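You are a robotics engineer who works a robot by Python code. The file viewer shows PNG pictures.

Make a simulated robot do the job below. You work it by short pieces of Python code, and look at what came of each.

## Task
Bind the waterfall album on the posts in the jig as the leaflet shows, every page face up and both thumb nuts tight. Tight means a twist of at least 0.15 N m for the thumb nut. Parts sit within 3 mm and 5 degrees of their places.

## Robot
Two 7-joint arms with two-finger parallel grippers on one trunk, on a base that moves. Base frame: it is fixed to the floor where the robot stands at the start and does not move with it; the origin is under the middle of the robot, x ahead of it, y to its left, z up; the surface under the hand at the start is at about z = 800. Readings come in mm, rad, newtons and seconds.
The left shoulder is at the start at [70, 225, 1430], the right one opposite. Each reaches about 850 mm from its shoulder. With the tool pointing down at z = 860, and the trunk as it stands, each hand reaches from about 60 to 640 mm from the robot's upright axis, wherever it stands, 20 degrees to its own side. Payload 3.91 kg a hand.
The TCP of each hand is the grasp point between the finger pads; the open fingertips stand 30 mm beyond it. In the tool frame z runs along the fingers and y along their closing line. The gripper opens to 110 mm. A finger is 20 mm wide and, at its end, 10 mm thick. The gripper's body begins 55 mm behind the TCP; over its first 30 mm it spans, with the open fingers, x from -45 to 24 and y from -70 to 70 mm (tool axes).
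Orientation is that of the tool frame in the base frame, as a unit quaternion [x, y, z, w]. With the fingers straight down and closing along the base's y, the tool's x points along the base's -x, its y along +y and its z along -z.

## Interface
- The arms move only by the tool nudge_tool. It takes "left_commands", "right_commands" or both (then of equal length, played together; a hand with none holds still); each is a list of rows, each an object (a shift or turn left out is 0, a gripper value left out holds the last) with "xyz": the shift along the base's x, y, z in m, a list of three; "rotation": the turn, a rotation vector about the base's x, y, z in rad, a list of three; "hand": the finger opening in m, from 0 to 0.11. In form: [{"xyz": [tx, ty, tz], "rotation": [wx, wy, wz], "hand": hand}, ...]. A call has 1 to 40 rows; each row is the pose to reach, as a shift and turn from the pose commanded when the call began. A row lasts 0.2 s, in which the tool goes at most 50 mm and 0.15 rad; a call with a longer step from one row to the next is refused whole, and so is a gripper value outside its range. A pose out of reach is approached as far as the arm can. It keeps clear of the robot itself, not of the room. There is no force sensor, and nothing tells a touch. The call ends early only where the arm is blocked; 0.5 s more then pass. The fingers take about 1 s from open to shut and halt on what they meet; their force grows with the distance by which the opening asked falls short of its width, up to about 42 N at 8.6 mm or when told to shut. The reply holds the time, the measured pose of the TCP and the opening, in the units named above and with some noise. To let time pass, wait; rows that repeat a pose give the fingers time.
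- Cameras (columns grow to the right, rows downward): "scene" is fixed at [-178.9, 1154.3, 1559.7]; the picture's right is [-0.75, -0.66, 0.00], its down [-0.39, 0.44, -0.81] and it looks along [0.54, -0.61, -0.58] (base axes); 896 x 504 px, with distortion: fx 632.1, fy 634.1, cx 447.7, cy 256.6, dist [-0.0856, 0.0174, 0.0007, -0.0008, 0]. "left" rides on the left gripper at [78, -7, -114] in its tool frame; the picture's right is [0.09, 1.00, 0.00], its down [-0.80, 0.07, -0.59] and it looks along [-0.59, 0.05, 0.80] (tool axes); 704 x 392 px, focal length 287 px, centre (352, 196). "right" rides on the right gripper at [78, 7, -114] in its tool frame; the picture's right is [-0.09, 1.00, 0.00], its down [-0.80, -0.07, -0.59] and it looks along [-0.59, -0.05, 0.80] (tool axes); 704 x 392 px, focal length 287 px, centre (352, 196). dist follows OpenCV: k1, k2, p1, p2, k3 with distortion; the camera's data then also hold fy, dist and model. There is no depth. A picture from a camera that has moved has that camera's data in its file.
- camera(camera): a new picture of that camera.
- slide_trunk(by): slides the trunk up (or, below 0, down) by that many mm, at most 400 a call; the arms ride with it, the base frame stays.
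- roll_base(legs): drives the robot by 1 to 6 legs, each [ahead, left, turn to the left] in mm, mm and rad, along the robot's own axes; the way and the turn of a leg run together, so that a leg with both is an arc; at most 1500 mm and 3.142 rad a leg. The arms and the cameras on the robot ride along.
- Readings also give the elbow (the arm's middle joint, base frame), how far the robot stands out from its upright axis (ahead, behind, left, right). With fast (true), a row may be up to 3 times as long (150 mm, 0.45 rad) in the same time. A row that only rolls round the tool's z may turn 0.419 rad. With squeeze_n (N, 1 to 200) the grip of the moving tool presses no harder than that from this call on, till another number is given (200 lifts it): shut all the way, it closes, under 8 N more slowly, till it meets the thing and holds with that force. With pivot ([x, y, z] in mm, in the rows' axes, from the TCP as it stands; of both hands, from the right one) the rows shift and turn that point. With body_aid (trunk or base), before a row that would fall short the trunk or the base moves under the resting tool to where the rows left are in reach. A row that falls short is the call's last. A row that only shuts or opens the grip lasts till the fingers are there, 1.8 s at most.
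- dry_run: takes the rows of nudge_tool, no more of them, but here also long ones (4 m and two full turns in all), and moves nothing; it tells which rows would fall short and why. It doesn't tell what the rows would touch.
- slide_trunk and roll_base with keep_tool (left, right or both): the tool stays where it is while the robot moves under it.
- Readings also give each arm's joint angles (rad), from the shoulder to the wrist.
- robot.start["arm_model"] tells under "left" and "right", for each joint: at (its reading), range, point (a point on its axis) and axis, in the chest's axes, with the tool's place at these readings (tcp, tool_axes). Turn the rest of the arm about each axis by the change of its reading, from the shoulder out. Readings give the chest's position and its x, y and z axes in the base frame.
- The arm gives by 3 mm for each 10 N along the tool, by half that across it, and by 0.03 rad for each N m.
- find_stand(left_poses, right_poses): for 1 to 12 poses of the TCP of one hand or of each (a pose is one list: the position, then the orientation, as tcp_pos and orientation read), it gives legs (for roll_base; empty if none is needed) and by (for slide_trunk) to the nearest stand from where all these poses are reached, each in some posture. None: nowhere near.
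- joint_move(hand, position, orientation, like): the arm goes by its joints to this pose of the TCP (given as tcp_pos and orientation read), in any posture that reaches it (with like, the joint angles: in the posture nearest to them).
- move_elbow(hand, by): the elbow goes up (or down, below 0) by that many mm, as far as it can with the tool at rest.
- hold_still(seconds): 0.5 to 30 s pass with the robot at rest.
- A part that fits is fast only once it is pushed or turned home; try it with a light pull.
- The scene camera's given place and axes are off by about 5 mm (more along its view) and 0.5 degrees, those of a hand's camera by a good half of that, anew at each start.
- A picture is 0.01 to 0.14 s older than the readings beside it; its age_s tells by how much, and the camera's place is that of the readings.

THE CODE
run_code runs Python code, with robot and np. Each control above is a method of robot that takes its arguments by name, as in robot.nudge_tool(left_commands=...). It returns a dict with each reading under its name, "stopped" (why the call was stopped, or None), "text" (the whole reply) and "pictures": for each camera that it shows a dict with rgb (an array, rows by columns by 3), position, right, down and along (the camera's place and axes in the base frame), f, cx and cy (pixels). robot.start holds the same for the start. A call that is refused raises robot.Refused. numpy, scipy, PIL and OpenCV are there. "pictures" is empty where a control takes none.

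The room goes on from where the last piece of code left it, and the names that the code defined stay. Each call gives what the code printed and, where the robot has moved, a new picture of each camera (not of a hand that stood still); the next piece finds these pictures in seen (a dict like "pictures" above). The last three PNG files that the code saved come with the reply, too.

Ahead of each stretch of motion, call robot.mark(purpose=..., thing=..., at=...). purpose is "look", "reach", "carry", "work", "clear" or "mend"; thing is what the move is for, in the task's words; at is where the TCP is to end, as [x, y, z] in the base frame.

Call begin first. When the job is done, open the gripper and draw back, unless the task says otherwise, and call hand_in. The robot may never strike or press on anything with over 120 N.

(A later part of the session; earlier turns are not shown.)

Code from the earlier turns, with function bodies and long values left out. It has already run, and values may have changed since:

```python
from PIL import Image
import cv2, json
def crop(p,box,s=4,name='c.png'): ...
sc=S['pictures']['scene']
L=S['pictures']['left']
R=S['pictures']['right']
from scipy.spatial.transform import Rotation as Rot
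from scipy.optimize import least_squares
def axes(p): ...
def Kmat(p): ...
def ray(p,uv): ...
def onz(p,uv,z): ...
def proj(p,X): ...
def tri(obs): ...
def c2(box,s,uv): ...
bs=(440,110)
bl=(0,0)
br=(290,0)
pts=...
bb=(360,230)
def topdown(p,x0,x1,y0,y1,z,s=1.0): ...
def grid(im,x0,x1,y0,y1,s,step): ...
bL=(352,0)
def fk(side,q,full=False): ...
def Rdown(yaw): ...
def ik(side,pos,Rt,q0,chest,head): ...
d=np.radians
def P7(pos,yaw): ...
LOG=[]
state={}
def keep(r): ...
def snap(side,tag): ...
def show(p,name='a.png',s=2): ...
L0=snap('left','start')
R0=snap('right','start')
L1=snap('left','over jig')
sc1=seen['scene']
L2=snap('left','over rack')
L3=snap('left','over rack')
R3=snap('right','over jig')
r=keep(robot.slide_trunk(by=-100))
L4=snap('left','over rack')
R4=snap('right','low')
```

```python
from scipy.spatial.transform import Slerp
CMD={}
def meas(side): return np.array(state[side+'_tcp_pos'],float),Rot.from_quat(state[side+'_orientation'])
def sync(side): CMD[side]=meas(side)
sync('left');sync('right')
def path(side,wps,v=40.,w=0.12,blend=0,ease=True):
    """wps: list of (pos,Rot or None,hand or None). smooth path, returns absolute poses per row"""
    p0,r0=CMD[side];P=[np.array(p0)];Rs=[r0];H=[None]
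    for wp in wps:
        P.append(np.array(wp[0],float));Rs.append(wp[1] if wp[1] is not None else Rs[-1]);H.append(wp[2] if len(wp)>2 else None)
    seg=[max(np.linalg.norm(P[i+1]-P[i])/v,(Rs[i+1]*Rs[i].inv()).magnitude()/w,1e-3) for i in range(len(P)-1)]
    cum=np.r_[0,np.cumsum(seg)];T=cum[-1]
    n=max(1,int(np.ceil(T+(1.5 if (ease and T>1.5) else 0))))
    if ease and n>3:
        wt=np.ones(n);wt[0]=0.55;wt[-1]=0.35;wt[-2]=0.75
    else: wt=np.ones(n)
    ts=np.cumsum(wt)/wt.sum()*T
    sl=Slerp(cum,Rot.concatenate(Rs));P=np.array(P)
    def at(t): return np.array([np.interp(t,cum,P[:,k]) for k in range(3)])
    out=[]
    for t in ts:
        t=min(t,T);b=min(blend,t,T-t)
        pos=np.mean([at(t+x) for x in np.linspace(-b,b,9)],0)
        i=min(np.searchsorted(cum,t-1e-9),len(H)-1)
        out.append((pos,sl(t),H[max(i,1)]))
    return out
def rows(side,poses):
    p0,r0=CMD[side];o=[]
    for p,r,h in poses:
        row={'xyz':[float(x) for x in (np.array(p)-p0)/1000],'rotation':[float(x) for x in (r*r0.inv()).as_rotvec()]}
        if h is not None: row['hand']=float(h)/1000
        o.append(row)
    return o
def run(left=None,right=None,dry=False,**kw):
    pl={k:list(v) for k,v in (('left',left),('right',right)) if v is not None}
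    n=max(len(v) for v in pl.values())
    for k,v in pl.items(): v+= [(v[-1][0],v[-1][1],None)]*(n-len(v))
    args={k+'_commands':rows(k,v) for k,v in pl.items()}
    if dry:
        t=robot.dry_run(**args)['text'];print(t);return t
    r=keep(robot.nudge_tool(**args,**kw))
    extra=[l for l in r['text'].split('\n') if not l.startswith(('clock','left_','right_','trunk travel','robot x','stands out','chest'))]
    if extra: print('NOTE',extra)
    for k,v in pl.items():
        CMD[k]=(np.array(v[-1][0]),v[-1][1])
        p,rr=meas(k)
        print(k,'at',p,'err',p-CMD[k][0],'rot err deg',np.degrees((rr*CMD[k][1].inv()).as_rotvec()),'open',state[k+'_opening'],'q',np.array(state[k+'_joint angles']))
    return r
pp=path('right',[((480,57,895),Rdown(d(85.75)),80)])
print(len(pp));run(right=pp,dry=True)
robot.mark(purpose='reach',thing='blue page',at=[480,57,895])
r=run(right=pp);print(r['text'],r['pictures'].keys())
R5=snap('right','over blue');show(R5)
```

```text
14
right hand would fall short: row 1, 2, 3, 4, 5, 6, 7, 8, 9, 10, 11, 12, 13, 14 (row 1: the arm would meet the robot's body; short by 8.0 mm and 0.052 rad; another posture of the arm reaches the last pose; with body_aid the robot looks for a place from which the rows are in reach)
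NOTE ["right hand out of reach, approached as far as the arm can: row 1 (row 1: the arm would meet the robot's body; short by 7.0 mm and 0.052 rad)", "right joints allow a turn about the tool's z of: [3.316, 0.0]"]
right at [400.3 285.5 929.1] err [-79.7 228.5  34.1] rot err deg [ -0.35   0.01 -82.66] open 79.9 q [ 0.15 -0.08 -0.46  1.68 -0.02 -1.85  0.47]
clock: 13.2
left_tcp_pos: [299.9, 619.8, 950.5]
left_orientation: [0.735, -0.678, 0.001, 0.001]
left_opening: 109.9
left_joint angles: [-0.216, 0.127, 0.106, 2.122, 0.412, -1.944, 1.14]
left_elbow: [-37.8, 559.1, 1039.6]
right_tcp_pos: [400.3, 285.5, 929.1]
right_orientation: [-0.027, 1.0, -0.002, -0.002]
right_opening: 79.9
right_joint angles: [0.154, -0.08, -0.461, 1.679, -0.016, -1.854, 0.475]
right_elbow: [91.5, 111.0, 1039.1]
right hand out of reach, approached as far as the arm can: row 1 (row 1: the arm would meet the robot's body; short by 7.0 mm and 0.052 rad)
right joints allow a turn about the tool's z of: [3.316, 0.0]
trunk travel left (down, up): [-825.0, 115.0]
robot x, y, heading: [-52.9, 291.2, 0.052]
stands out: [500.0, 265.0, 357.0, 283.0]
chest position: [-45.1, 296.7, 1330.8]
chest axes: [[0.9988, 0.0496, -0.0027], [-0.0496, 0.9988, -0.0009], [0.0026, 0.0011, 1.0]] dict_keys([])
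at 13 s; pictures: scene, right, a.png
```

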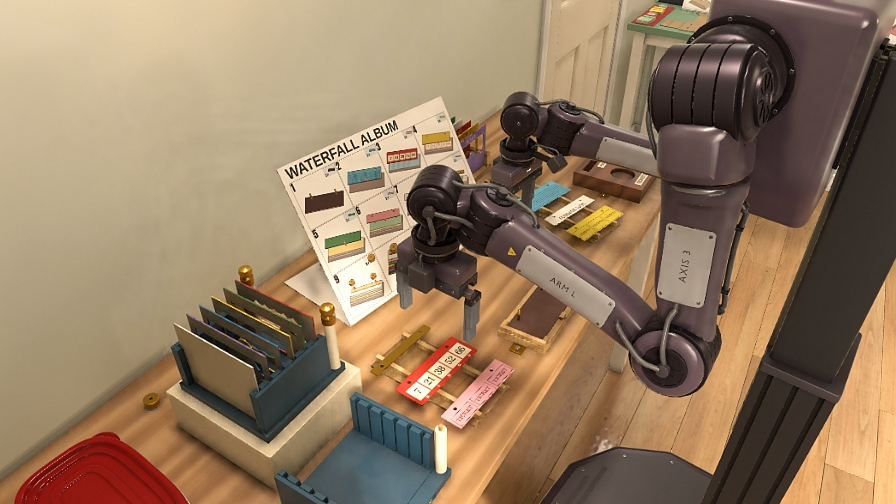

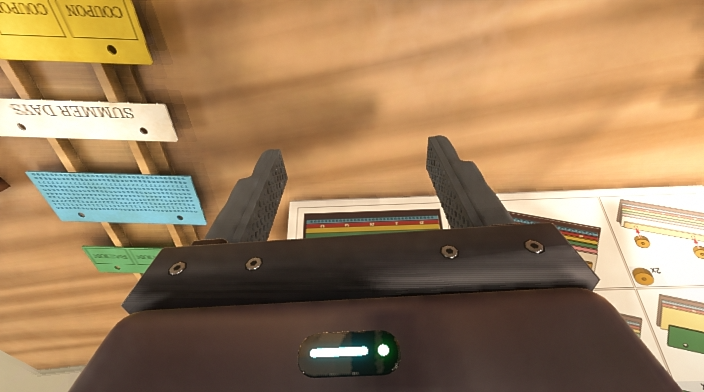

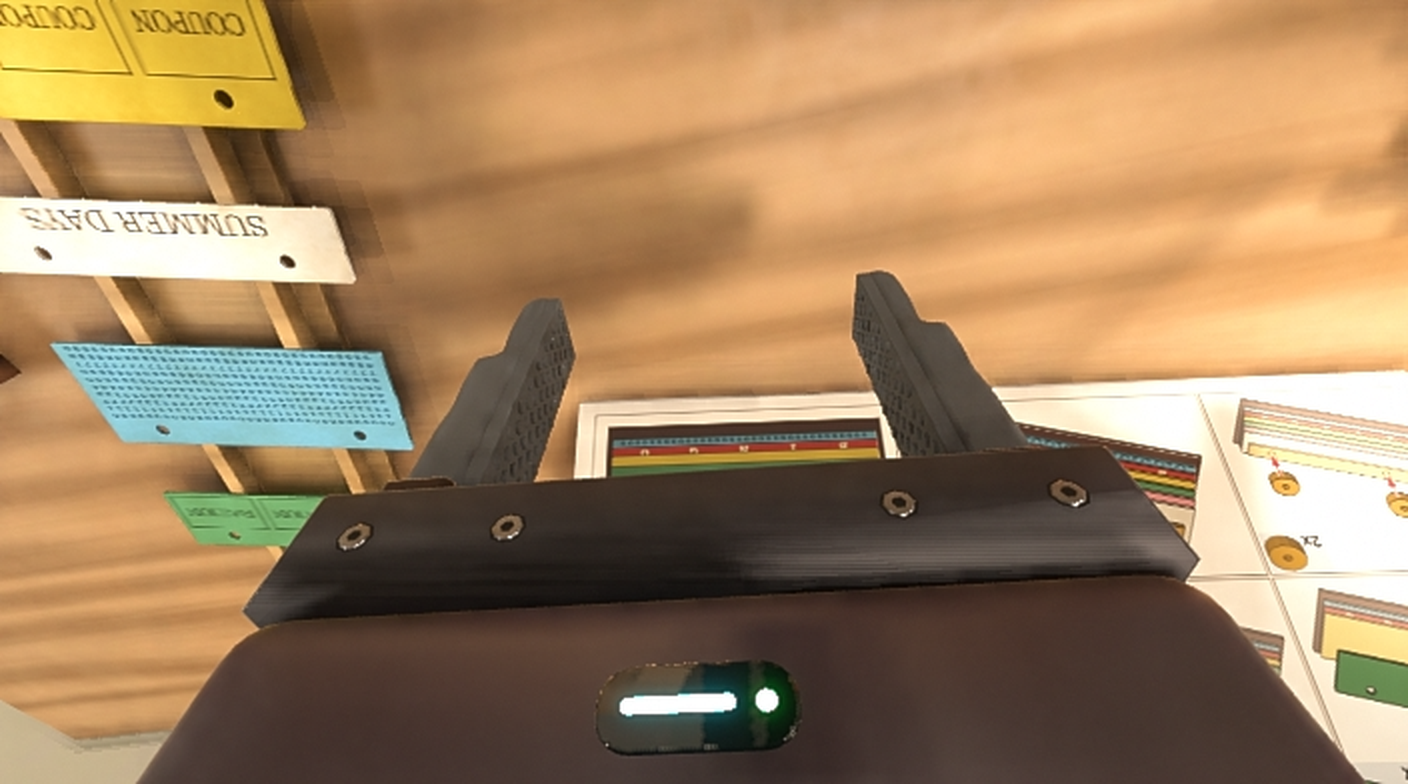

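```python
sync('right')
_run=run
def run(left=None,right=None,dry=False,force=False,**kw):
    if dry: return _run(left,right,dry=True)
    if not force:
        pl={k:list(v) for k,v in (('left',left),('right',right)) if v is not None}
        n=max(len(v) for v in pl.values())
        for k,v in pl.items(): v+= [(v[-1][0],v[-1][1],None)]*(n-len(v))
        t=robot.dry_run(**{k+'_commands':rows(k,v) for k,v in pl.items()})['text']
        if 'short' in t: raise RuntimeError(t)
    return _run(left,right,**kw)
for name,wps in {'shift only':[((480,57,895),None,80)],
  'shift then turn':[((480,57,895),None,80),((480,57,895),Rdown(d(85.75)),80)],
  'low first':[((430,230,875),None,80),((480,57,880),Rdown(d(85.75)),80)],
  'other way':[((480,57,895),Rdown(d(-94.25)),80)],
  'other way+jig':[((480,57,895),Rdown(d(-94.25)),80),((275,388,880),Rdown(d(-80)),80)],
  }.items():
    print(name);run(right=path('right',wps),dry=True)
```

```text
shift only
right hand would fall short: row 3, 4, 5, 6, 7, 8 (row 3: the arm would meet the robot's body; short by 22.0 mm and 0.0 rad; another posture of the arm reaches the last pose; with body_aid the robot looks for a place from which the rows are in reach)
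shift then turn
right hand would fall short: row 3, 4, 5, 6, 7, 8, 9, 10, 11, 12, 13, 14, 15, 16, 17, 18, 19, 20 (row 3: the arm would meet the robot's body; short by 28.0 mm and 0.0 rad; another posture of the arm reaches the last pose; with body_aid the robot looks for a place from which the rows are in reach)
low first
right hand would fall short: row 4, 6, 7, 8, 9, 10, 11, 12, 13, 14, 15, 16 (row 4: the arm would meet the robot's body; short by 7.0 mm and 0.052 rad; another posture of the arm reaches the last pose; with body_aid the robot looks for a place from which the rows are in reach)
other way
every row is in reach
other way+jig
every row is in reach
at 13 s; pictures: scene
```

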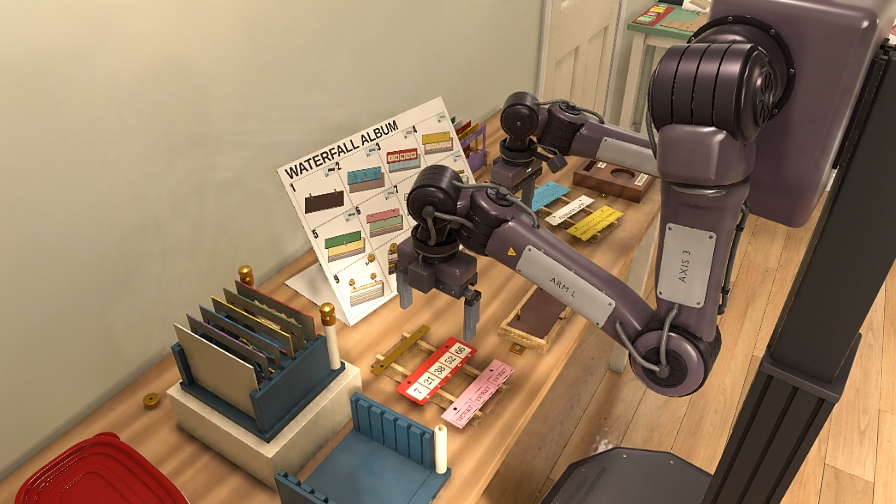

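```python
robot.mark(purpose='reach',thing='blue page',at=[480,57,895])
r=run(right=path('right',[((480,57,895),Rdown(d(-94.25)),80)]))
R6=snap('right','over blue');show(R6)
```

```text
NOTE ["right joints allow a turn about the tool's z of: [2.443, -1.222]"]
right at [481.1  56.2 892.9] err [ 1.1 -0.8 -2.1] rot err deg [-0.09 -0.24  0.36] open 79.9 q [ 0.26  0.08 -0.08  1.47  0.56 -1.75  1.19]
at 17 s; pictures: scene, right, a.png
```

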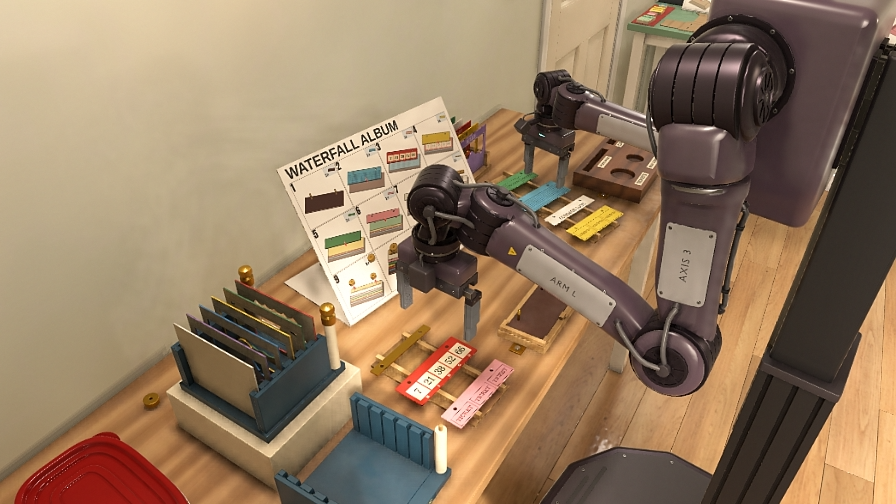

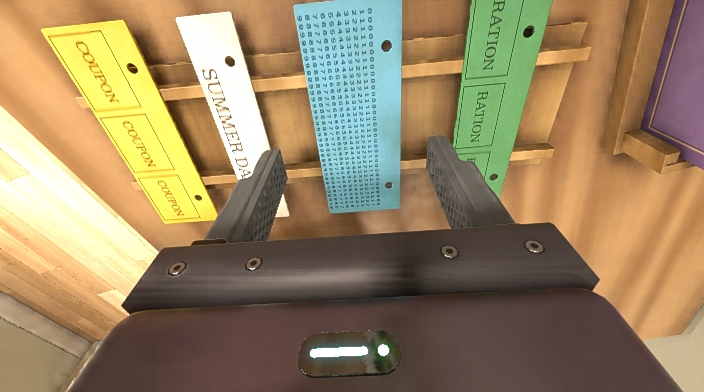

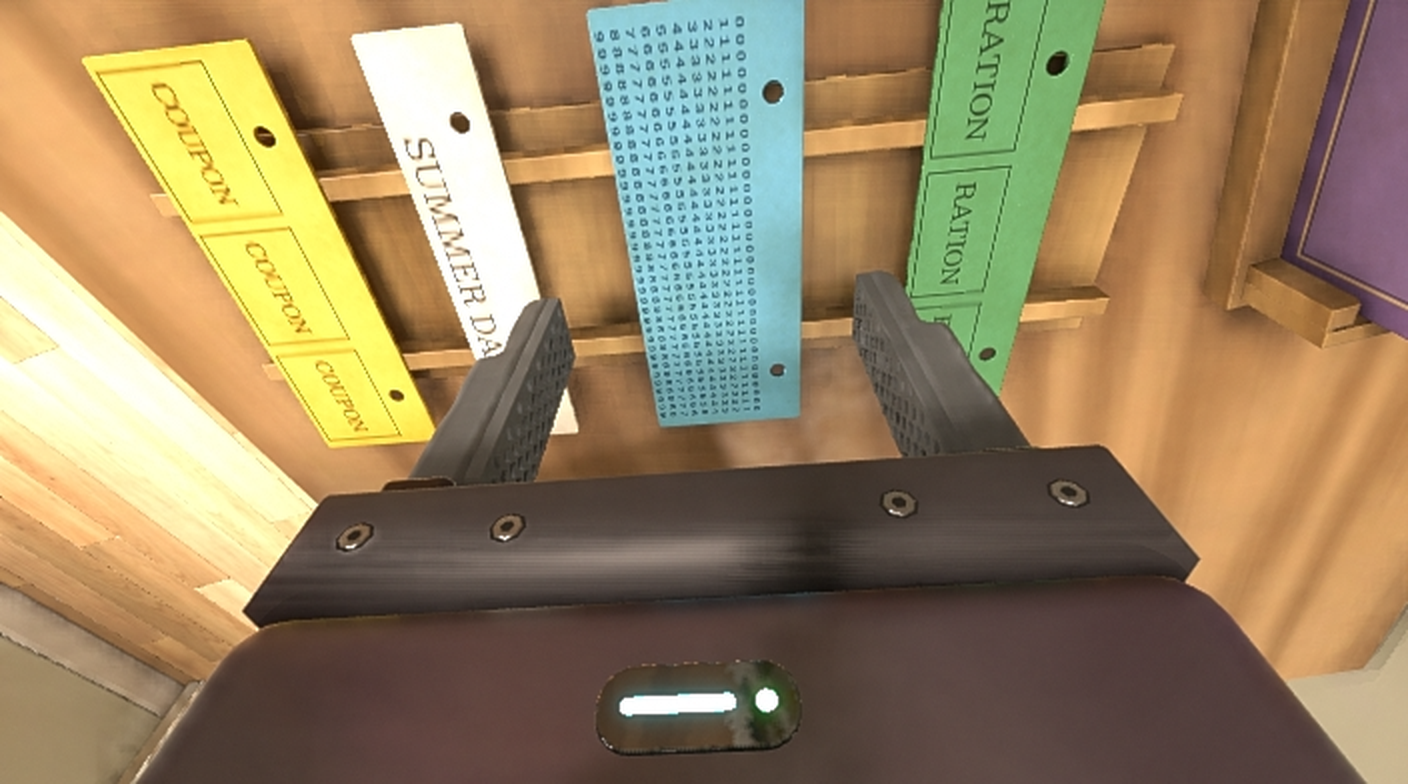

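```python
from scipy import ndimage as ndi
def blob(p,uv,rad=8,up=6,dbg=None):
    """centre of a hole (differs from the surrounding page colour)"""
    img=p['rgb'].astype('f4');uv=np.array(uv,float)
    for it in range(3):
        n=int(2*rad*up)+1
        g=(np.arange(n)-(n-1)/2)/up
        U,V=np.meshgrid(uv[0]+g,uv[1]+g)
        w=cv2.remap(img,U.astype('f4'),V.astype('f4'),cv2.INTER_CUBIC,borderMode=cv2.BORDER_REPLICATE)
        rr=np.hypot(U-uv[0],V-uv[1])
        bg=np.median(w[(rr>rad*0.6)&(rr<rad)],0)
        D=np.linalg.norm(w-bg,axis=2)
        th=0.45*np.percentile(D[rr<rad*0.6],92)
        lab,k=ndi.label(ndi.binary_opening(D>th,iterations=2))
        if k==0: return None
        best=max(range(1,k+1),key=lambda i:((lab==i)&(rr<rad*0.6)).sum())
        m=lab==best
        cs,_=cv2.findContours(m.astype('u1'),cv2.RETR_EXTERNAL,cv2.CHAIN_APPROX_NONE)
        hull=cv2.convexHull(max(cs,key=len));m=np.zeros(m.shape,'u1');cv2.fillConvexPoly(m,hull,1);m=m>0
        new=np.array([U[m].mean(),V[m].mean()])
        if it==2 and dbg is not None:
            v=np.clip(w,0,255).astype('u1').copy();cv2.polylines(v,[hull],True,(255,0,255),1);dbg.append(cv2.resize(v,(110,110)))
        uv=new
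    return uv,m.sum()/up/up
def sheet(dbg,name='a.png',n=12):
    dbg=list(dbg)+[np.zeros_like(dbg[0])]*((-len(dbg))%n)
    Image.fromarray(np.vstack([np.hstack(dbg[i:i+n]) for i in range(0,len(dbg),n)])).save(name)
h=lambda u,v:((u+.5)/2-.5,(v+.5)/2-.5)
views={'R0':R,'R3':R3,'R4':R4,'R5':R5,'R6':R6,'L0':L,'L2':L2,'L3':L3,'L4':L4,'sc':sc,'L1':L1}
for k,p in views.items(): p['side']={'R':'right','L':'left','s':'scene'}[k[0]]
man={'R0':{},'L0':{},'sc':{},
'R3':{'yellow1':h(352,69),'yellow2':h(149,64),'white1':h(387,193),'white2':h(207,189),'blue1':h(431,339),'blue2':h(278,337),'green2':h(324,432),'bar2':h(1279,81)},
'R4':{'yellow1':h(214,104),'white1':h(281,265),'white2':h(40,260),'blue2':h(163,434),'green2':h(236,538)},
'R5':{'yellow1':h(223,99),'white1':h(287,261),'white2':h(43,253),'blue1':h(360,435),'blue2':h(163,430),'green2':h(235,535)},
'R6':{'yellow1':h(264,136),'yellow2':h(397,395),'white1':h(459,122),'blue1':h(772,91),'blue2':h(778,370),'green1':h(1057,63),'green2':h(988,354)},
'L2':{'bar2':h(639,432),'red2':h(712,434),'pink2':h(824,438)},
'L3':{'bar2':h(563,15),'bar1':h(572,212),'red2':h(678,27),'red1':h(667,219),'pink2':h(851,46),'pink1':h(812,233)},
'L4':{'bar2':h(510,34),'bar1':h(534,285),'red2':h(668,50),'red1':h(657,294),'pink2':h(905,75),'pink1':h(843,309)}}
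for k,(a,b,c) in pts.items():
    n=k.replace(' h','');man['sc'][n]=c2(bs,5,a);man['L0'][n]=c2(bl,4,b);man['R0'][n]=c2(br,3,c)
man['L0'].update({'yellow1':c2(bl,4,(275,75)),'red1':c2(bL,4,(511,118)),'red2':c2(bL,4,(218,115)),'bar1':c2(bL,4,(470,297)),'bar2':c2(bL,4,(200,293))})
man['sc'].update({n:c2(bb,5,uv) for n,uv in {'red1':(245,762),'red2':(433,582),'pink1':(475,893),'pink2':(657,701),'bar1':(109,680),'bar2':(300,508)}.items()})
OBS=[];dbg=[]
for v,dd in man.items():
    for n,uv in dd.items():
        p=views[v]
        if v=='sc': OBS.append((v,n,np.array(uv),0.5));continue
        dist=(onz(p,uv,821)-p['position'])@p['along']
        rad=6.3*287/dist
        res=blob(p,uv,max(rad,4.5),dbg=dbg)
        cv2.putText(dbg[-1],v+n,(2,10),0,0.35,(255,255,255))
        sh=res[0]-np.array(uv)
        OBS.append((v,n,res[0] if np.linalg.norm(sh)<1.2 else np.array(uv),0.3))
        if np.linalg.norm(sh)>0.7: print(v,n,sh)
sheet(dbg)
# finger corners, tool frame
def toolcam(p):
    Rt=Rot.from_quat(p['quat']).as_matrix()
    return Rt.T@(p['position']-p['tcp']),axes(p)@Rt
for p in (R0,R3,R6,L0,L3,L4): print(toolcam(p)[0],np.round(toolcam(p)[1],4).tolist())
crop(R6,(220,110,500,230),5,'b.png');crop(L4,(200,110,500,230),5,'c.png')
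```

```text
R0 green2 [0.62 0.44]
[  78.25   10.4  -112.89] [[-0.0889, 0.996, -0.0004], [-0.7997, -0.0716, -0.5961], [-0.5938, -0.0527, 0.8029]]
[  77.54    8.57 -114.46] [[-0.0849, 0.9964, 0.001], [-0.8009, -0.0676, -0.595], [-0.5928, -0.0513, 0.8037]]
[  80.09    7.16 -112.67] [[-0.0873, 0.9962, 0.0013], [-0.8004, -0.0694, -0.5954], [-0.593, -0.053, 0.8034]]
[  79.02   -4.56 -113.44] [[0.0895, 0.996, 0.0018], [-0.8001, 0.073, -0.5954], [-0.5931, 0.0519, 0.8034]]
[  78.82   -7.99 -113.98] [[0.088, 0.9961, -0.0012], [-0.8009, 0.0701, -0.5947], [-0.5923, 0.0533, 0.8039]]
[  77.17   -7.42 -112.48] [[0.0877, 0.9961, 0.0004], [-0.7994, 0.0707, -0.5966], [-0.5943, 0.052, 0.8025]]
at 17 s; pictures: a.png, b.png, c.png
```

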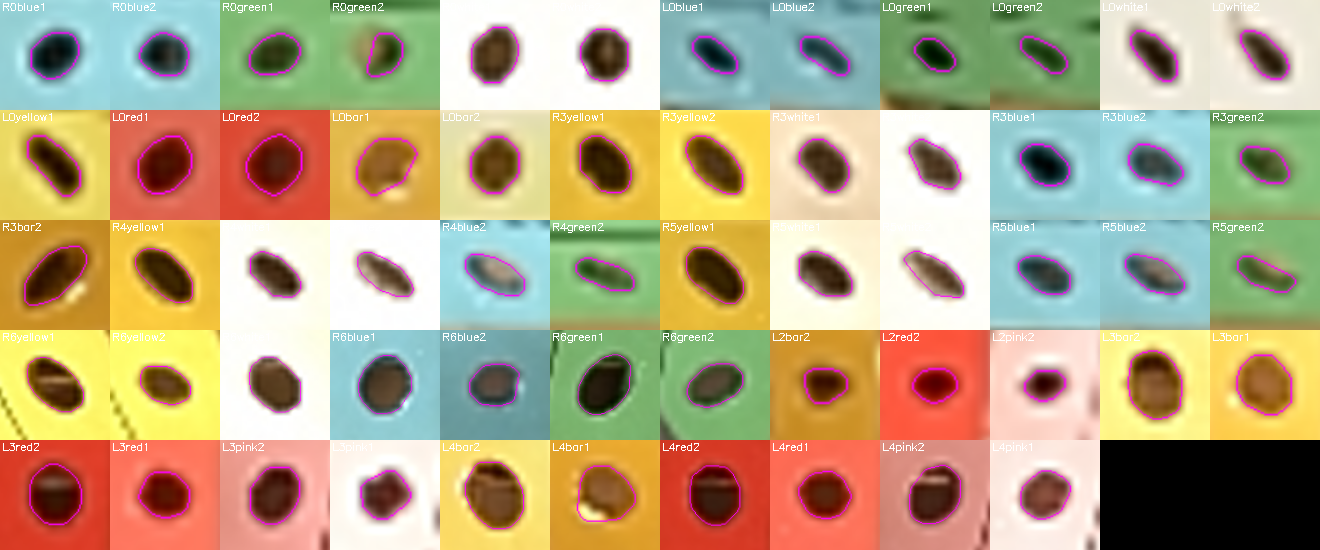

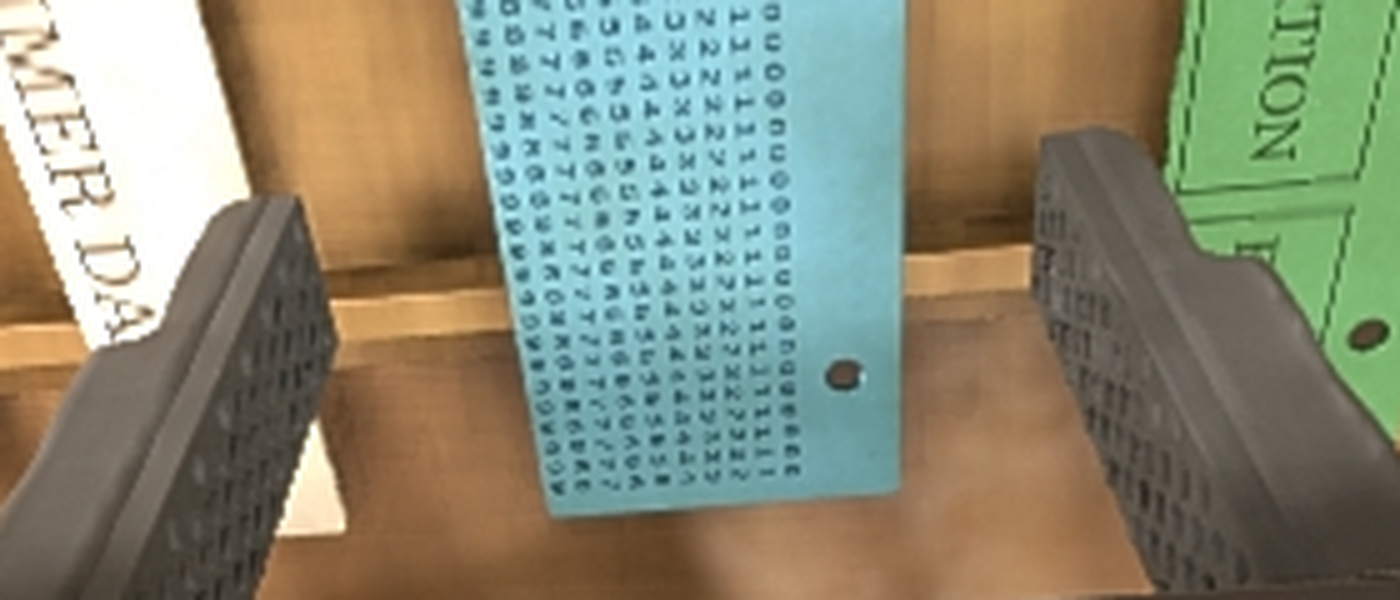

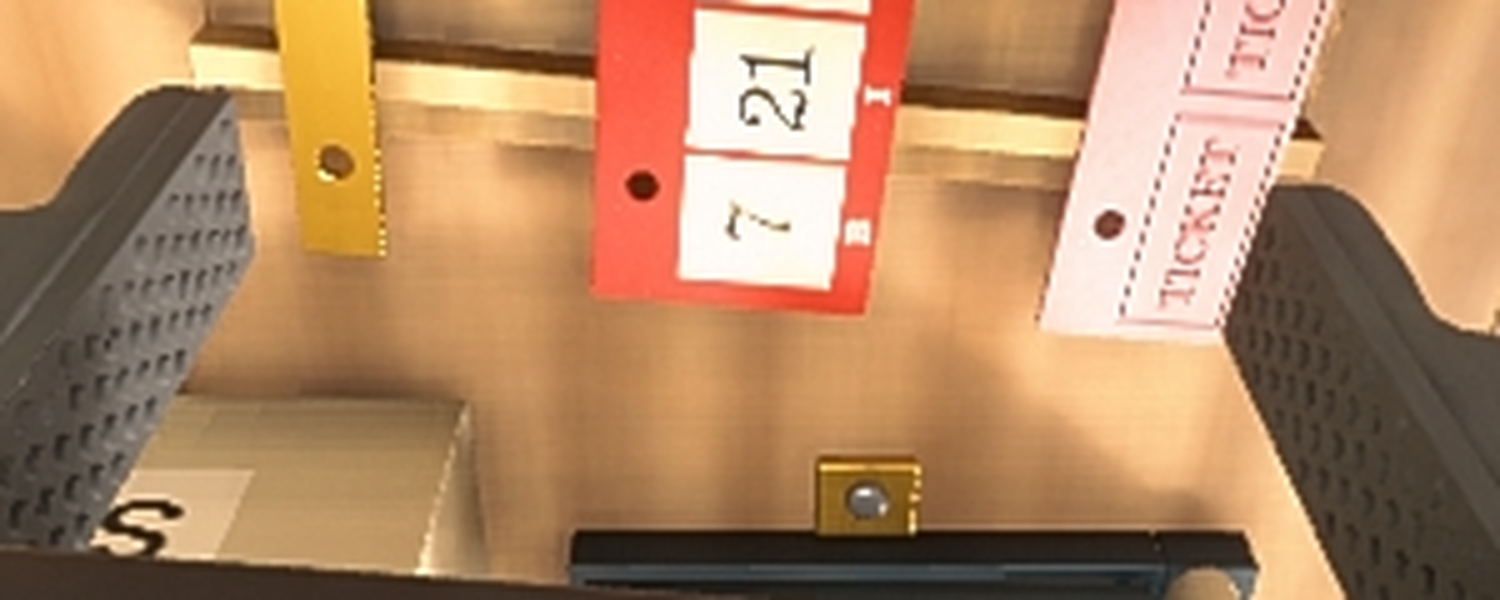

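```python
for k,src in (('R0',R0),('L0',L0)):
    for a in ('tcp','quat','open','q'): views[k][a]=src[a]
NOM={'right':(np.array([78,7,-114.]),None),'left':(np.array([78,-7,-114.]),None)}
for s_ in ('right','left'):
    ps=[p for p in LOG if p['side']==s_]
    M=np.mean([toolcam(p)[1] for p in ps],0);U,_,V=np.linalg.svd(M);NOM[s_]=(NOM[s_][0],U@V)
    for p in ps:
        t,A=toolcam(p);Rt=Rot.from_quat(p['quat'])
        print(s_,p['tag'],p['tcp'],'cam-nominal (base axes)',Rt.apply(t-NOM[s_][0]),np.degrees(Rot.from_matrix(A.T@NOM[s_][1]).as_rotvec()))
def camp(p,corr,mode='cam'):
    """corrected camera dict; corr = 6 numbers (mm, mrad) in camera axes"""
    if mode=='tcp' and p['side']!='scene':
        Rt=Rot.from_quat(p['quat']).as_matrix();pos=p['tcp']+Rt@NOM[p['side']][0];A=NOM[p['side']][1]@Rt.T
    else: pos=np.array(p['position']);A=axes(p)
    q=dict(p);q['position']=pos+A.T@corr[:3];A2=Rot.from_rotvec(np.array(corr[3:6])/1000).as_matrix()@A
    q['right'],q['down'],q['along']=A2;return q
def fproj(p,X):
    if 'dist' in p: return proj(p,X)
    c=(np.array(X)-p['position'])@np.array([p['right'],p['down'],p['along']]).T
    return c[...,:2]/c[...,2:3]*p['f']+[p['cx'],p['cy']]
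names=sorted({o[1] for o in OBS})
X0={n:np.mean([onz(views[o[0]],o[2],821) for o in OBS if o[1]==n],0) for n in names}
def ba(mode,vn=(0.3,0.5),verbose=True):
    vs=[v for v in views if v!='sc']
    def unpack(x):
        C={'left':x[0:6],'right':x[6:12],'scene':x[12:18]}
        X={n:x[18+3*i:21+3*i] for i,n in enumerate(names)}
        o=18+3*len(names);Vv={v:x[o+6*i:o+6*i+6] for i,v in enumerate(vs)};Vv['sc']=np.zeros(6)
        return C,X,Vv
    def f(x):
        C,X,Vv=unpack(x);cams={v:camp(p,C[p['side']]+Vv[v],mode) for v,p in views.items()}
        r=[(fproj(cams[v],X[n])-uv)/s for v,n,uv,s in OBS]
        r+=[C['left']/[3,3,3,5,5,5],C['right']/[3,3,3,5,5,5],C['scene']/[5,5,10,9,9,9]]
        r+=[Vv[v]/np.repeat(vn,3) for v in vs]
        zs=np.array([X[n][2] for n in names if n[:3] in('blu','gre','whi','yel','red','pin')]);r.append((zs-zs.mean())/0.3)
        return np.concatenate(r)
    x0=np.r_[np.zeros(18),np.concatenate([X0[n] for n in names]),np.zeros(6*len(vs))]
    s=least_squares(f,x0,loss='soft_l1',f_scale=2)
    C,X,Vv=unpack(s.x);sd=np.sqrt(np.diag(np.linalg.inv(s.jac.T@s.jac)))
    print(mode,vn,'cost',s.cost,'n',len(OBS)*2)
    if verbose:
        for i,k in enumerate(C): print(k,C[k],'sd',sd[6*i:6*i+6])
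        for n in names: print(n,X[n],np.linalg.norm(X[n]-X[n[:-1]+'2']) if n[-1]=='1' else '')
        for v in vs: print(v,Vv[v])
    return C,X,Vv
ba('tcp',verbose=False);C,X,Vv=ba('cam')
ba('tcp',(1,1.5),False);ba('cam',(1,1.5),False);
```

```text
right start [ 443.7   19.  1027.5] cam-nominal (base axes) [-0.26  3.4  -1.11] [-0.04 -0.09  0.09]
right over rack [ 443.3   18.5 1027.9] cam-nominal (base axes) [ 0.04  3.4  -1.01] [0.02 0.01 0.09]
right over jig [ 401.1  288.4 1026.6] cam-nominal (base axes) [0.39 1.59 0.46] [ 0.03 -0.   -0.14]
right low [401.  288.1 927.8] cam-nominal (base axes) [0.59 1.29 0.36] [-0.02  0.09  0.  ]
right over blue [400.3 285.5 929.1] cam-nominal (base axes) [ 0.72  0.55 -0.49] [-0.03  0.02 -0.04]
right over blue [481.1  56.2 892.9] cam-nominal (base axes) [ 0.3   2.08 -1.33] [ 0.05 -0.03 -0.  ]
left start [ 356.6  500.  1157.8] cam-nominal (base axes) [-1.01  2.44 -0.56] [ 0.08 -0.02 -0.06]
left over jig [ 365.6  306.5 1051.1] cam-nominal (base axes) [-0.24  0.12 -0.9 ] [ 0.12  0.   -0.01]
left over rack [ 357.8  354.  1050.2] cam-nominal (base axes) [ 0.38  0.3  -0.32] [-0.12  0.07  0.  ]
left over rack [ 299.6  619.7 1050.5] cam-nominal (base axes) [ 1.05 -0.74 -0.02] [-0.08  0.05  0.03]
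left over rack [299.8 619.9 951. ] cam-nominal (base axes) [ 0.35  0.86 -1.52] [-0.   -0.1   0.04]
tcp (0.3, 0.5) cost 23.76733002989255 n 140
cam (0.3, 0.5) cost 39.685396925041545 n 140
left [-0.88  1.24  2.17  3.42 -1.83  2.82] sd [0.69 1.49 1.77 1.99 1.33 1.3 ]
right [-1.64  0.84 -0.33 -4.01 -0.96 -3.22] sd [0.48 1.35 1.77 1.63 1.28 1.04]
scene [ 1.35 -2.33  1.29  5.7  -7.72  2.9 ] sd [3.28 3.4  3.88 2.73 2.66 3.34]
bar1 [372.31 676.45 819.35] 99.9143995060843
bar2 [380.45 576.87 818.99] 
blue1 [507.94 104.25 818.64] 99.28653974073917
blue2 [501.03   5.2  818.62] 
green1 [589.23  98.63 818.63] 99.11901871201255
green2 [582.3   -0.25 818.7 ] 
pink1 [225.7  664.4  818.58] 99.8100838240836
pink2 [233.91 564.93 818.53] 
red1 [315.14 671.76 818.49] 99.90876041002412
red2 [323.34 572.19 818.57] 
white1 [413.72 110.9  818.65] 99.36880165389776
white2 [406.84  11.77 818.52] 
yellow1 [353.12 116.36 818.41] 99.04098802085747
yellow2 [346.52  17.54 818.54] 
R0 [-0.65  0.04  0.21  0.08  0.48  0.11]
R3 [ 0.05 -0.48 -0.24 -0.39  0.06 -0.38]
R4 [ 0.17  0.56  0.14  0.41 -0.24  0.33]
R5 [ 0.26 -0.14  0.36 -0.14 -0.41 -0.11]
R6 [-0.02  0.08 -0.58 -0.    0.11  0.01]
L0 [-0.19 -0.08  0.09 -0.18  0.31 -0.12]
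L2 [ 0.44 -0.05 -0.   -0.07 -0.51  0.03]
L3 [-0.15  0.8   0.75  0.77  0.1   0.13]
L4 [-0.04 -0.41 -1.12 -0.36  0.04 -0.01]
L1 [0. 0. 0. 0. 0. 0.]
tcp (1, 1.5) cost 11.435123146937212 n 140
cam (1, 1.5) cost 12.561608229303573 n 140
at 17 s; pictures: none, as the robot has not moved
```

```python
Ct,Xt,Vt=ba('tcp',(0.5,0.7))
def toolproj(side,corr,Xtool):
    p={'side':side,'quat':[0,0,0,1],'tcp':np.zeros(3),'f':286.7,'cx':352.,'cy':196.}
    return fproj(camp(p,corr,'tcp'),Xtool)
fr=[c2((220,110),5,u) for u in [(298,197),(338,350),(1042,140),(1031,292)]]
fl=[c2((200,110),5,u) for u in [(234,92),(256,245),(1272,185),(1222,335)]]
for side,o,f_ in (('right',79.9,fr),('left',109.9,fl)):
    Xf=np.array([[10,-o/2,30],[-10,-o/2,30],[10,o/2,30],[-10,o/2,30]])
    print(side,'seen',np.array(f_).ravel());print(' nominal',toolproj(side,np.zeros(6),Xf).ravel());print(' fit',toolproj(side,Ct[side],Xf).ravel())
```

```text
tcp (0.5, 0.7) cost 17.512897935814323 n 140
left [ 0.48  0.58  2.11  0.92 -1.03  5.33] sd [0.86 1.5  1.78 2.09 1.6  1.63]
right [-1.58  0.32 -0.38 -3.77 -1.5  -1.51] sd [0.56 1.36 1.78 1.71 1.47 1.3 ]
scene [ 3.46 -2.89 -0.05  6.14 -7.08  3.75] sd [3.42 3.44 3.94 2.75 2.76 3.46]
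bar1 [371.43 675.31 818.88] 100.11707603448362
bar2 [379.77 575.54 818.73] 
blue1 [507.9  102.29 817.86] 99.79720759510661
blue2 [501.12   2.72 817.85] 
green1 [589.64  96.79 817.89] 99.67188285959396
green2 [582.76  -2.64 817.97] 
pink1 [224.54 662.88 817.85] 99.97516070197388
pink2 [232.87 563.25 817.78] 
red1 [314.17 670.55 817.77] 100.12655987855946
red2 [322.55 570.78 817.85] 
white1 [413.25 108.88 817.9 ] 100.00150153268122
white2 [406.59   9.1  817.63] 
yellow1 [352.44 114.4  817.76] 99.49011448425715
yellow2 [345.86  15.13 817.81] 
R0 [ 0.06  0.09  0.22  0.1   0.08 -0.24]
R3 [ 0.16 -0.02 -0.88 -0.08 -0.1   0.26]
R4 [-0.02  0.41 -0.19  0.23 -0.02  0.35]
R5 [-0.24 -0.22  0.6  -0.3  -0.25 -0.09]
R6 [-0.01 -0.23  0.11 -0.02  0.27 -0.31]
L0 [-0.09 -0.07  0.1  -0.08  0.27 -0.06]
L2 [ 0.77 -0.09 -0.07 -0.07 -0.62  0.03]
L3 [-0.18  0.25  0.27  0.23  0.07  0.14]
L4 [-0.34 -0.07 -0.24 -0.06  0.21 -0.01]
L1 [0. 0. 0. 0. 0. 0.]
right seen [279.2 149.  287.2 179.6 428.  137.6 425.8 168. ]
 nominal [278.28 145.45 286.35 175.92 424.16 133.7  422.02 165.78]
 fit [280.83 146.19 288.69 176.6  426.3  134.3  424.06 166.29]
left seen [246.4 128.  250.8 158.6 454.  146.6 444.  176.6]
 nominal [251.65 131.18 255.78 163.58 452.33 147.63 442.41 177.8 ]
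 fit [249.35 128.33 253.53 161.34 452.75 146.21 442.5  176.81]
at 17 s; pictures: none, as the robot has not moved
```

```python
crop(L1,(380,40,490,210),7,'a.png');crop(L2,(380,0,495,185),6.5,'b.png');crop(sc,(490,265,595,360),11,'c.png')
```

```text
at 17 s; pictures: a.png, b.png, c.png
```

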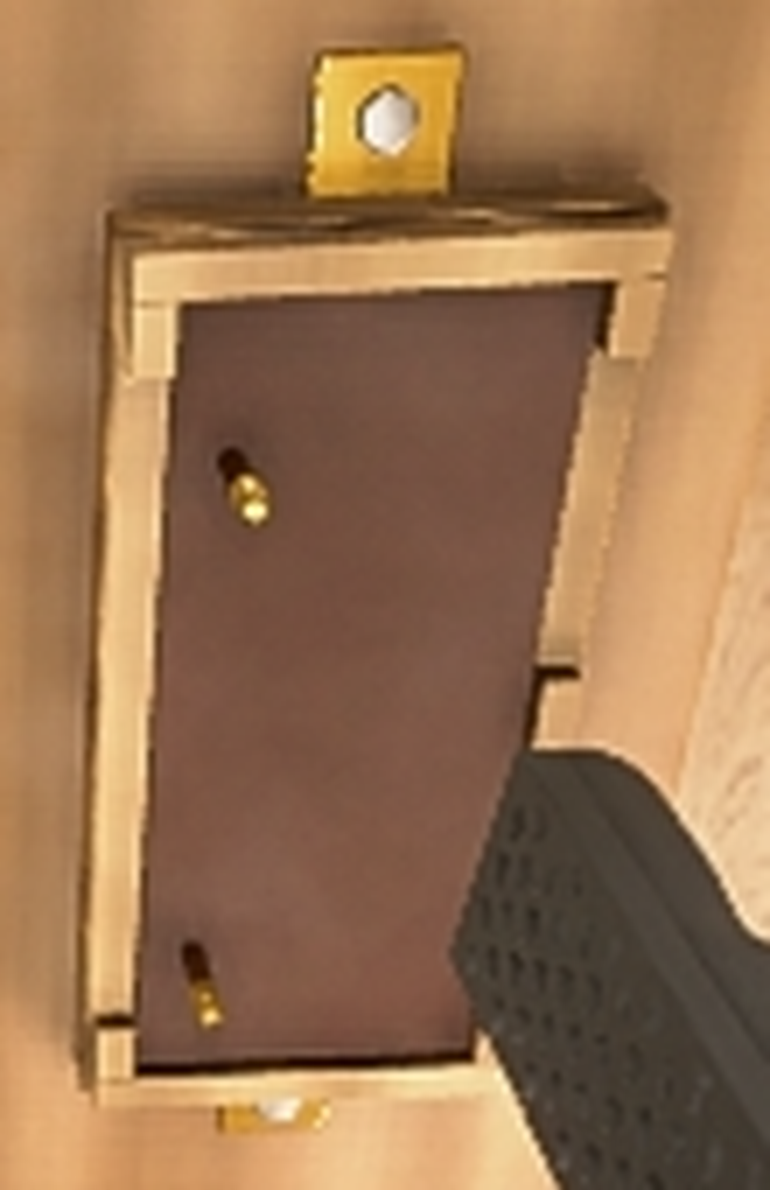

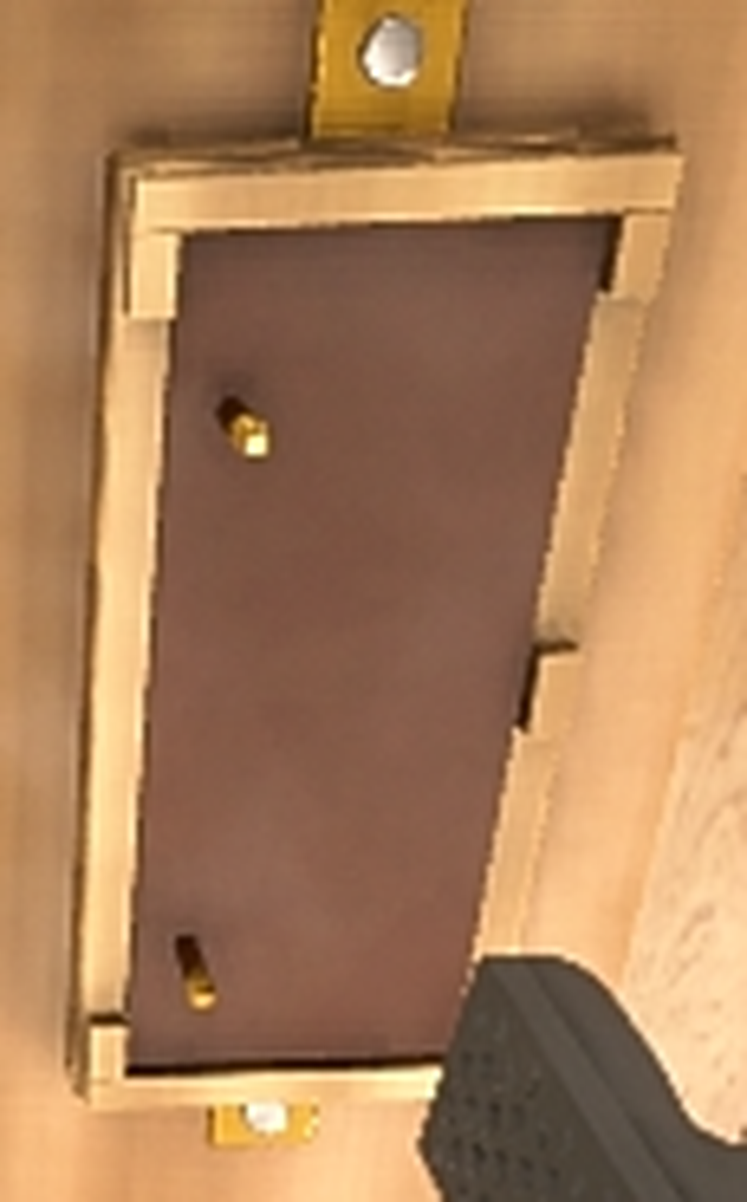

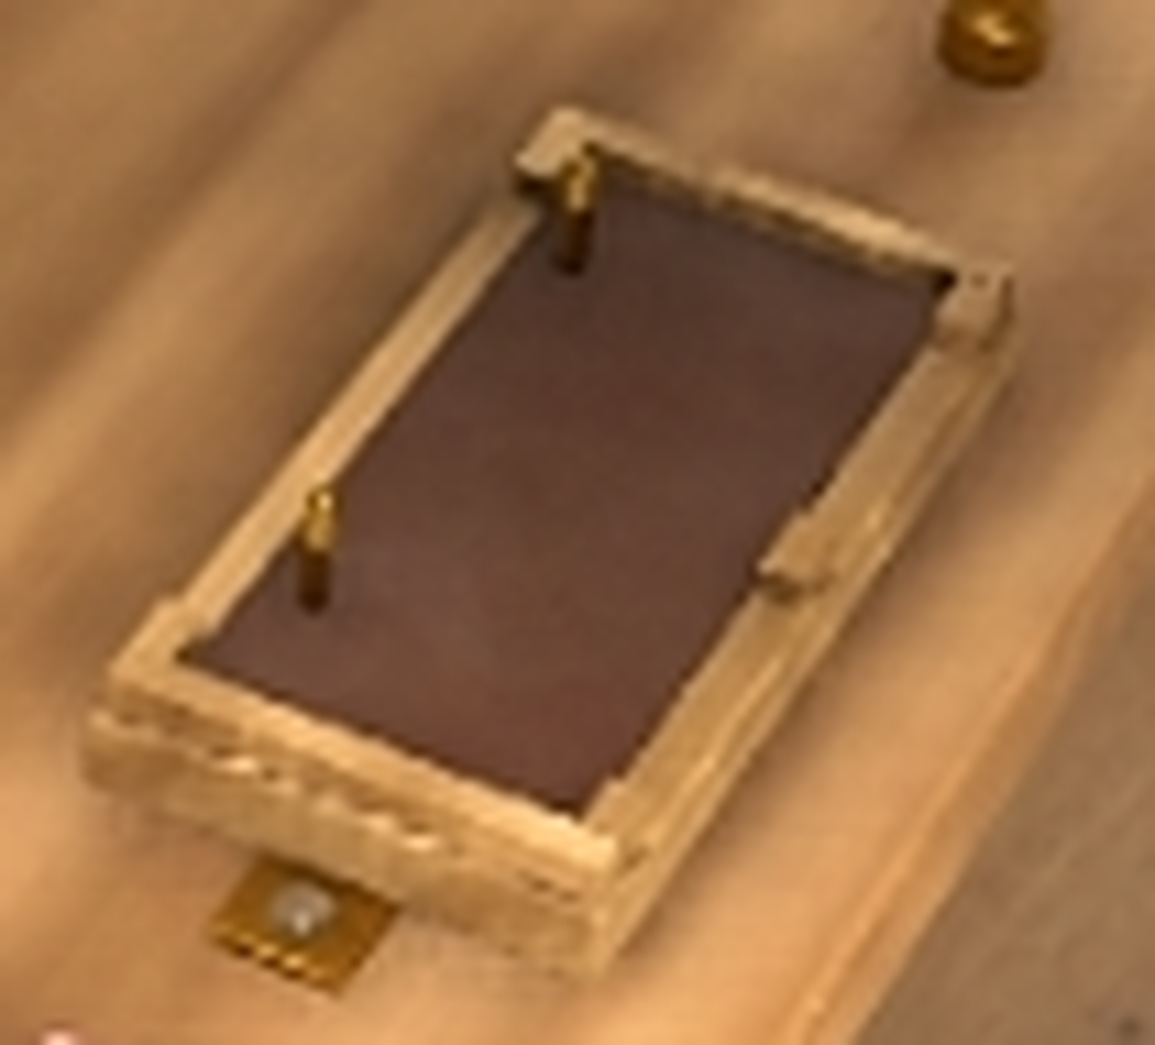

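```python
A1=lambda u,v:c2((380,40),7,(u,v));A2=lambda u,v:c2((380,0),6.5,(u,v));A3=lambda u,v:c2((490,265),11,(u,v))
J={'post2 tip':[('L1',A1(254,511)),('L2',A2(255,444)),('sc',A3(580,163))],
'post1 tip':[('L1',A1(210,1016)),('L2',A2(202,997)),('sc',A3(320,497))],
'post2 base':[('L1',A1(232,463)),('L2',A2(230,412)),('sc',A3(571,260))],
'post1 base':[('L1',A1(194,952)),('L2',A2(188,947)),('sc',A3(313,597))],
'stop in-left':[('L2',A2(527,732)),('sc',A3(755,567))],
'stop in-right':[('L1',A1(543,682)),('L2',A2(540,656)),('sc',A3(808,510))],
'corner back-right in':[('L1',A1(180,305)),('L2',A2(181,236)),('sc',A3(590,140))],
'corner front-right in':[('L1',A1(613,282)),('L2',A2(623,214)),('sc',A3(958,272))],
'corner back-left in':[('L1',A1(135,1078)),('L2',A2(127,1078)),('sc',A3(172,655))],
'screw left':[('L1',A1(280,1108)),('L2',A2(264,1116)),('sc',A3(303,908))]}
for k,o in J.items():
    print(k,*tri([(camp(views[v],Ct[views[v]['side']]+Vt[v],'tcp'),uv) for v,uv in o]))
def cam(p): return camp(p,Ct[p['side']],'tcp')
def rect(p,c,yaw,z,ext=(90,50),s=6):
    """top view at height z, about c; picture right = -y' , up = +x' (turned by yaw)"""
    a=np.arange(-ext[0],ext[0],1/s);b=np.arange(ext[1],-ext[1],-1/s);A,B=np.meshgrid(a,b)
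    ex=np.array([np.cos(yaw),np.sin(yaw),0]);ey=np.array([-np.sin(yaw),np.cos(yaw),0])
    P=np.array([c[0],c[1],z])+B[...,None]*ex-A[...,None]*ey
    uv=fproj(p,P.reshape(-1,3)).reshape(*A.shape,2).astype('f4')
    im=cv2.remap(p['rgb'],uv[...,0],uv[...,1],cv2.INTER_CUBIC)
    for x in range(-ext[0]//10*10,ext[0],10):
        for y in range(-ext[1]//10*10,ext[1],10):
            cv2.drawMarker(im,(int((x+ext[0])*s),int((ext[1]-y)*s)),(255,0,255) if (x and y) else (0,255,255),0,5,1)
    return im
def pageframe(n,XX):
    a,b=XX[n+'1'],XX[n+'2'];v=a-b
    return (a+b)/2,np.arctan2(-v[0],v[1])
ims=[]
for n in ('blue','green','white','yellow'):
    c,yw=pageframe(n,Xt);print(n,c,np.degrees(yw))
    ex=np.array([np.cos(yw),np.sin(yw),0])
    ims.append(rect(cam(R6),c-20*ex,yw,c[2],(80,40),4))
for n in ('red','pink','bar'):
    c,yw=pageframe(n,Xt);print(n,c,np.degrees(yw))
    ex=np.array([np.cos(yw),np.sin(yw),0])
    ims.append(rect(cam(L4),c-20*ex,yw,c[2],(80,40),4))
ims.append(ims[0]*0)
Image.fromarray(np.vstack([np.hstack(ims[i:i+2]) for i in range(0,8,2)])).save('a.png')
```

```text
post2 tip [288.18 339.27 841.75] [array([-1.1, -0.2]), array([0.3, 0.6]), array([ 0.5, -0. ])]
post1 tip [270.99 437.88 841.54] [array([-0.9, -0.4]), array([0.5, 0.6]), array([0.3, 0. ])]
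post2 base [288.32 338.71 820.43] [array([-1. , -0.1]), array([0.6, 0.4]), array([ 0.3, -0. ])]
post1 base [270.74 437.31 820.17] [array([-0.7,  0. ]), array([0.3, 0.2]), array([0.4, 0. ])]
stop in-left [220.52 385.23 821.58] [array([-0.7,  0.3]), array([ 0.5, -0. ])]
stop in-right [221.86 370.24 823.05] [array([-0.6, -0.1]), array([ 1.1, -0. ]), array([-0.3,  0. ])]
corner back-right in [303.4  313.28 823.62] [array([-0.5, -0.1]), array([ 1. , -0.1]), array([-0.3, -0. ])]
corner front-right in [235.03 301.22 823.79] [array([-1.,  0.]), array([0.5, 0.2]), array([ 0.3, -0. ])]
corner back-left in [276.9  466.87 824.03] [array([-0.8, -0.1]), array([0.3, 0.3]), array([0.4, 0.1])]
screw left [238.38 482.97 805.68] [array([-1.1, -0.5]), array([0.9, 0.6]), array([ 0.2, -0. ])]
blue [504.51  52.51 817.86] -3.8968936026949224
green [586.2   47.08 817.93] -3.958099518044122
white [409.92  58.99 817.76] -3.817107345331339
yellow [349.15  64.77 817.79] -3.790122726232873
red [318.36 620.67 817.81] 4.7982781207612035
pink [228.71 613.07 817.82] 4.782060907010181
bar [375.6  625.43 818.8 ] 4.784088425568437
at 17 s; pictures: a.png
```

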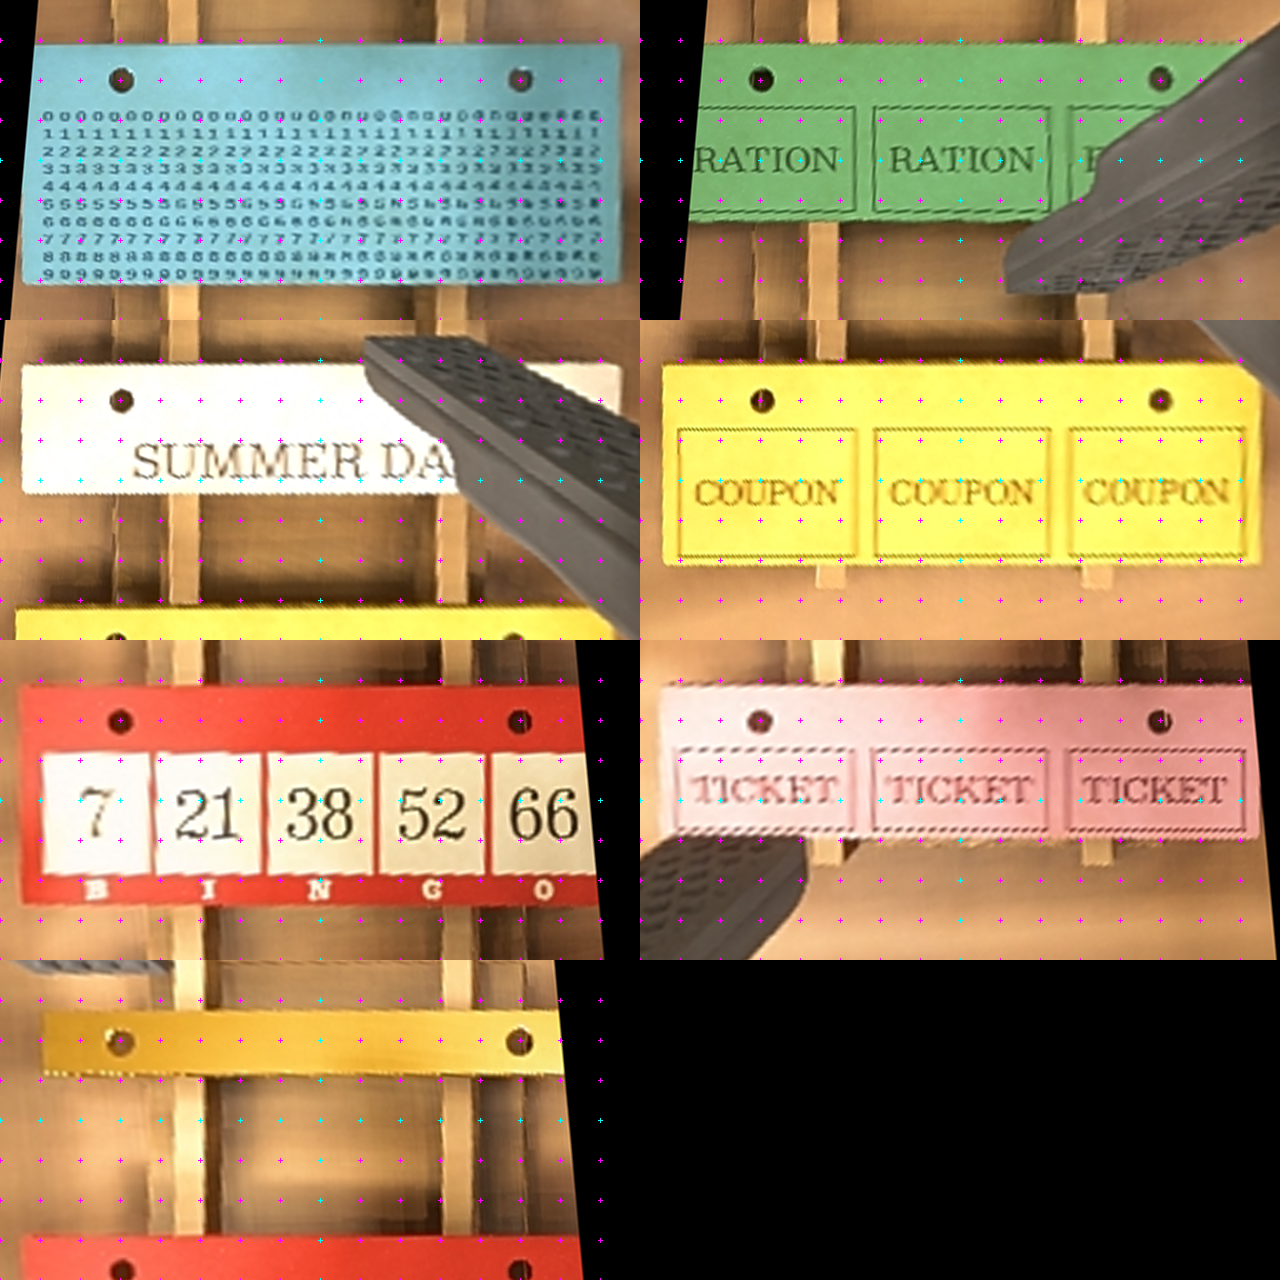

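```python
def avg(side,tag,n=4):
    ps=[robot.camera(camera=side)['pictures'][side] for i in range(n)]
    p=snap(side,tag);ims=[q['rgb'].astype('f4') for q in ps]+[p['rgb'].astype('f4')]
    p['rgb']=np.clip(np.mean(ims,0)+.5,0,255).astype('u1');return p
a=avg('right','x');b=avg('left','x')
print(np.abs(a['rgb'].astype(int)-R6['rgb']).mean())
def zoomgrid(p,c,r=22,s=12):
    x0,y0=int(c[0])-r,int(c[1])-r
    im=np.array(Image.fromarray(p['rgb']).crop((x0,y0,x0+2*r,y0+2*r)).resize((2*r*s,2*r*s),Image.BICUBIC))
    for x in range(x0,x0+2*r):
        for y in range(y0,y0+2*r):
            if x%5==0 and y%5==0:
                cv2.drawMarker(im,(int((x-x0+.5)*s),int((y-y0+.5)*s)),(0,255,255),0,4,1)
        if x%10==0: cv2.putText(im,str(x),(int((x-x0+.5)*s)-12,10),0,0.4,(0,255,0))
    for y in range(y0,y0+2*r):
        if y%10==0: cv2.putText(im,str(y),(0,int((y-y0+.5)*s)+4),0,0.4,(0,255,0))
    return im
Image.fromarray(np.vstack([np.hstack([zoomgrid(R5,(282,165),25),zoomgrid(R5,(430,153),25)]),np.hstack([zoomgrid(R4,(257,166),25),zoomgrid(R4,(457,151),25)])])).save('a.png')
Image.fromarray(np.hstack([zoomgrid(L4,(246,144),25),zoomgrid(L1,(451,162),25)])).save('b.png')
```

```text
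1.6059869260204083
at 17 s; pictures: a.png, b.png
```

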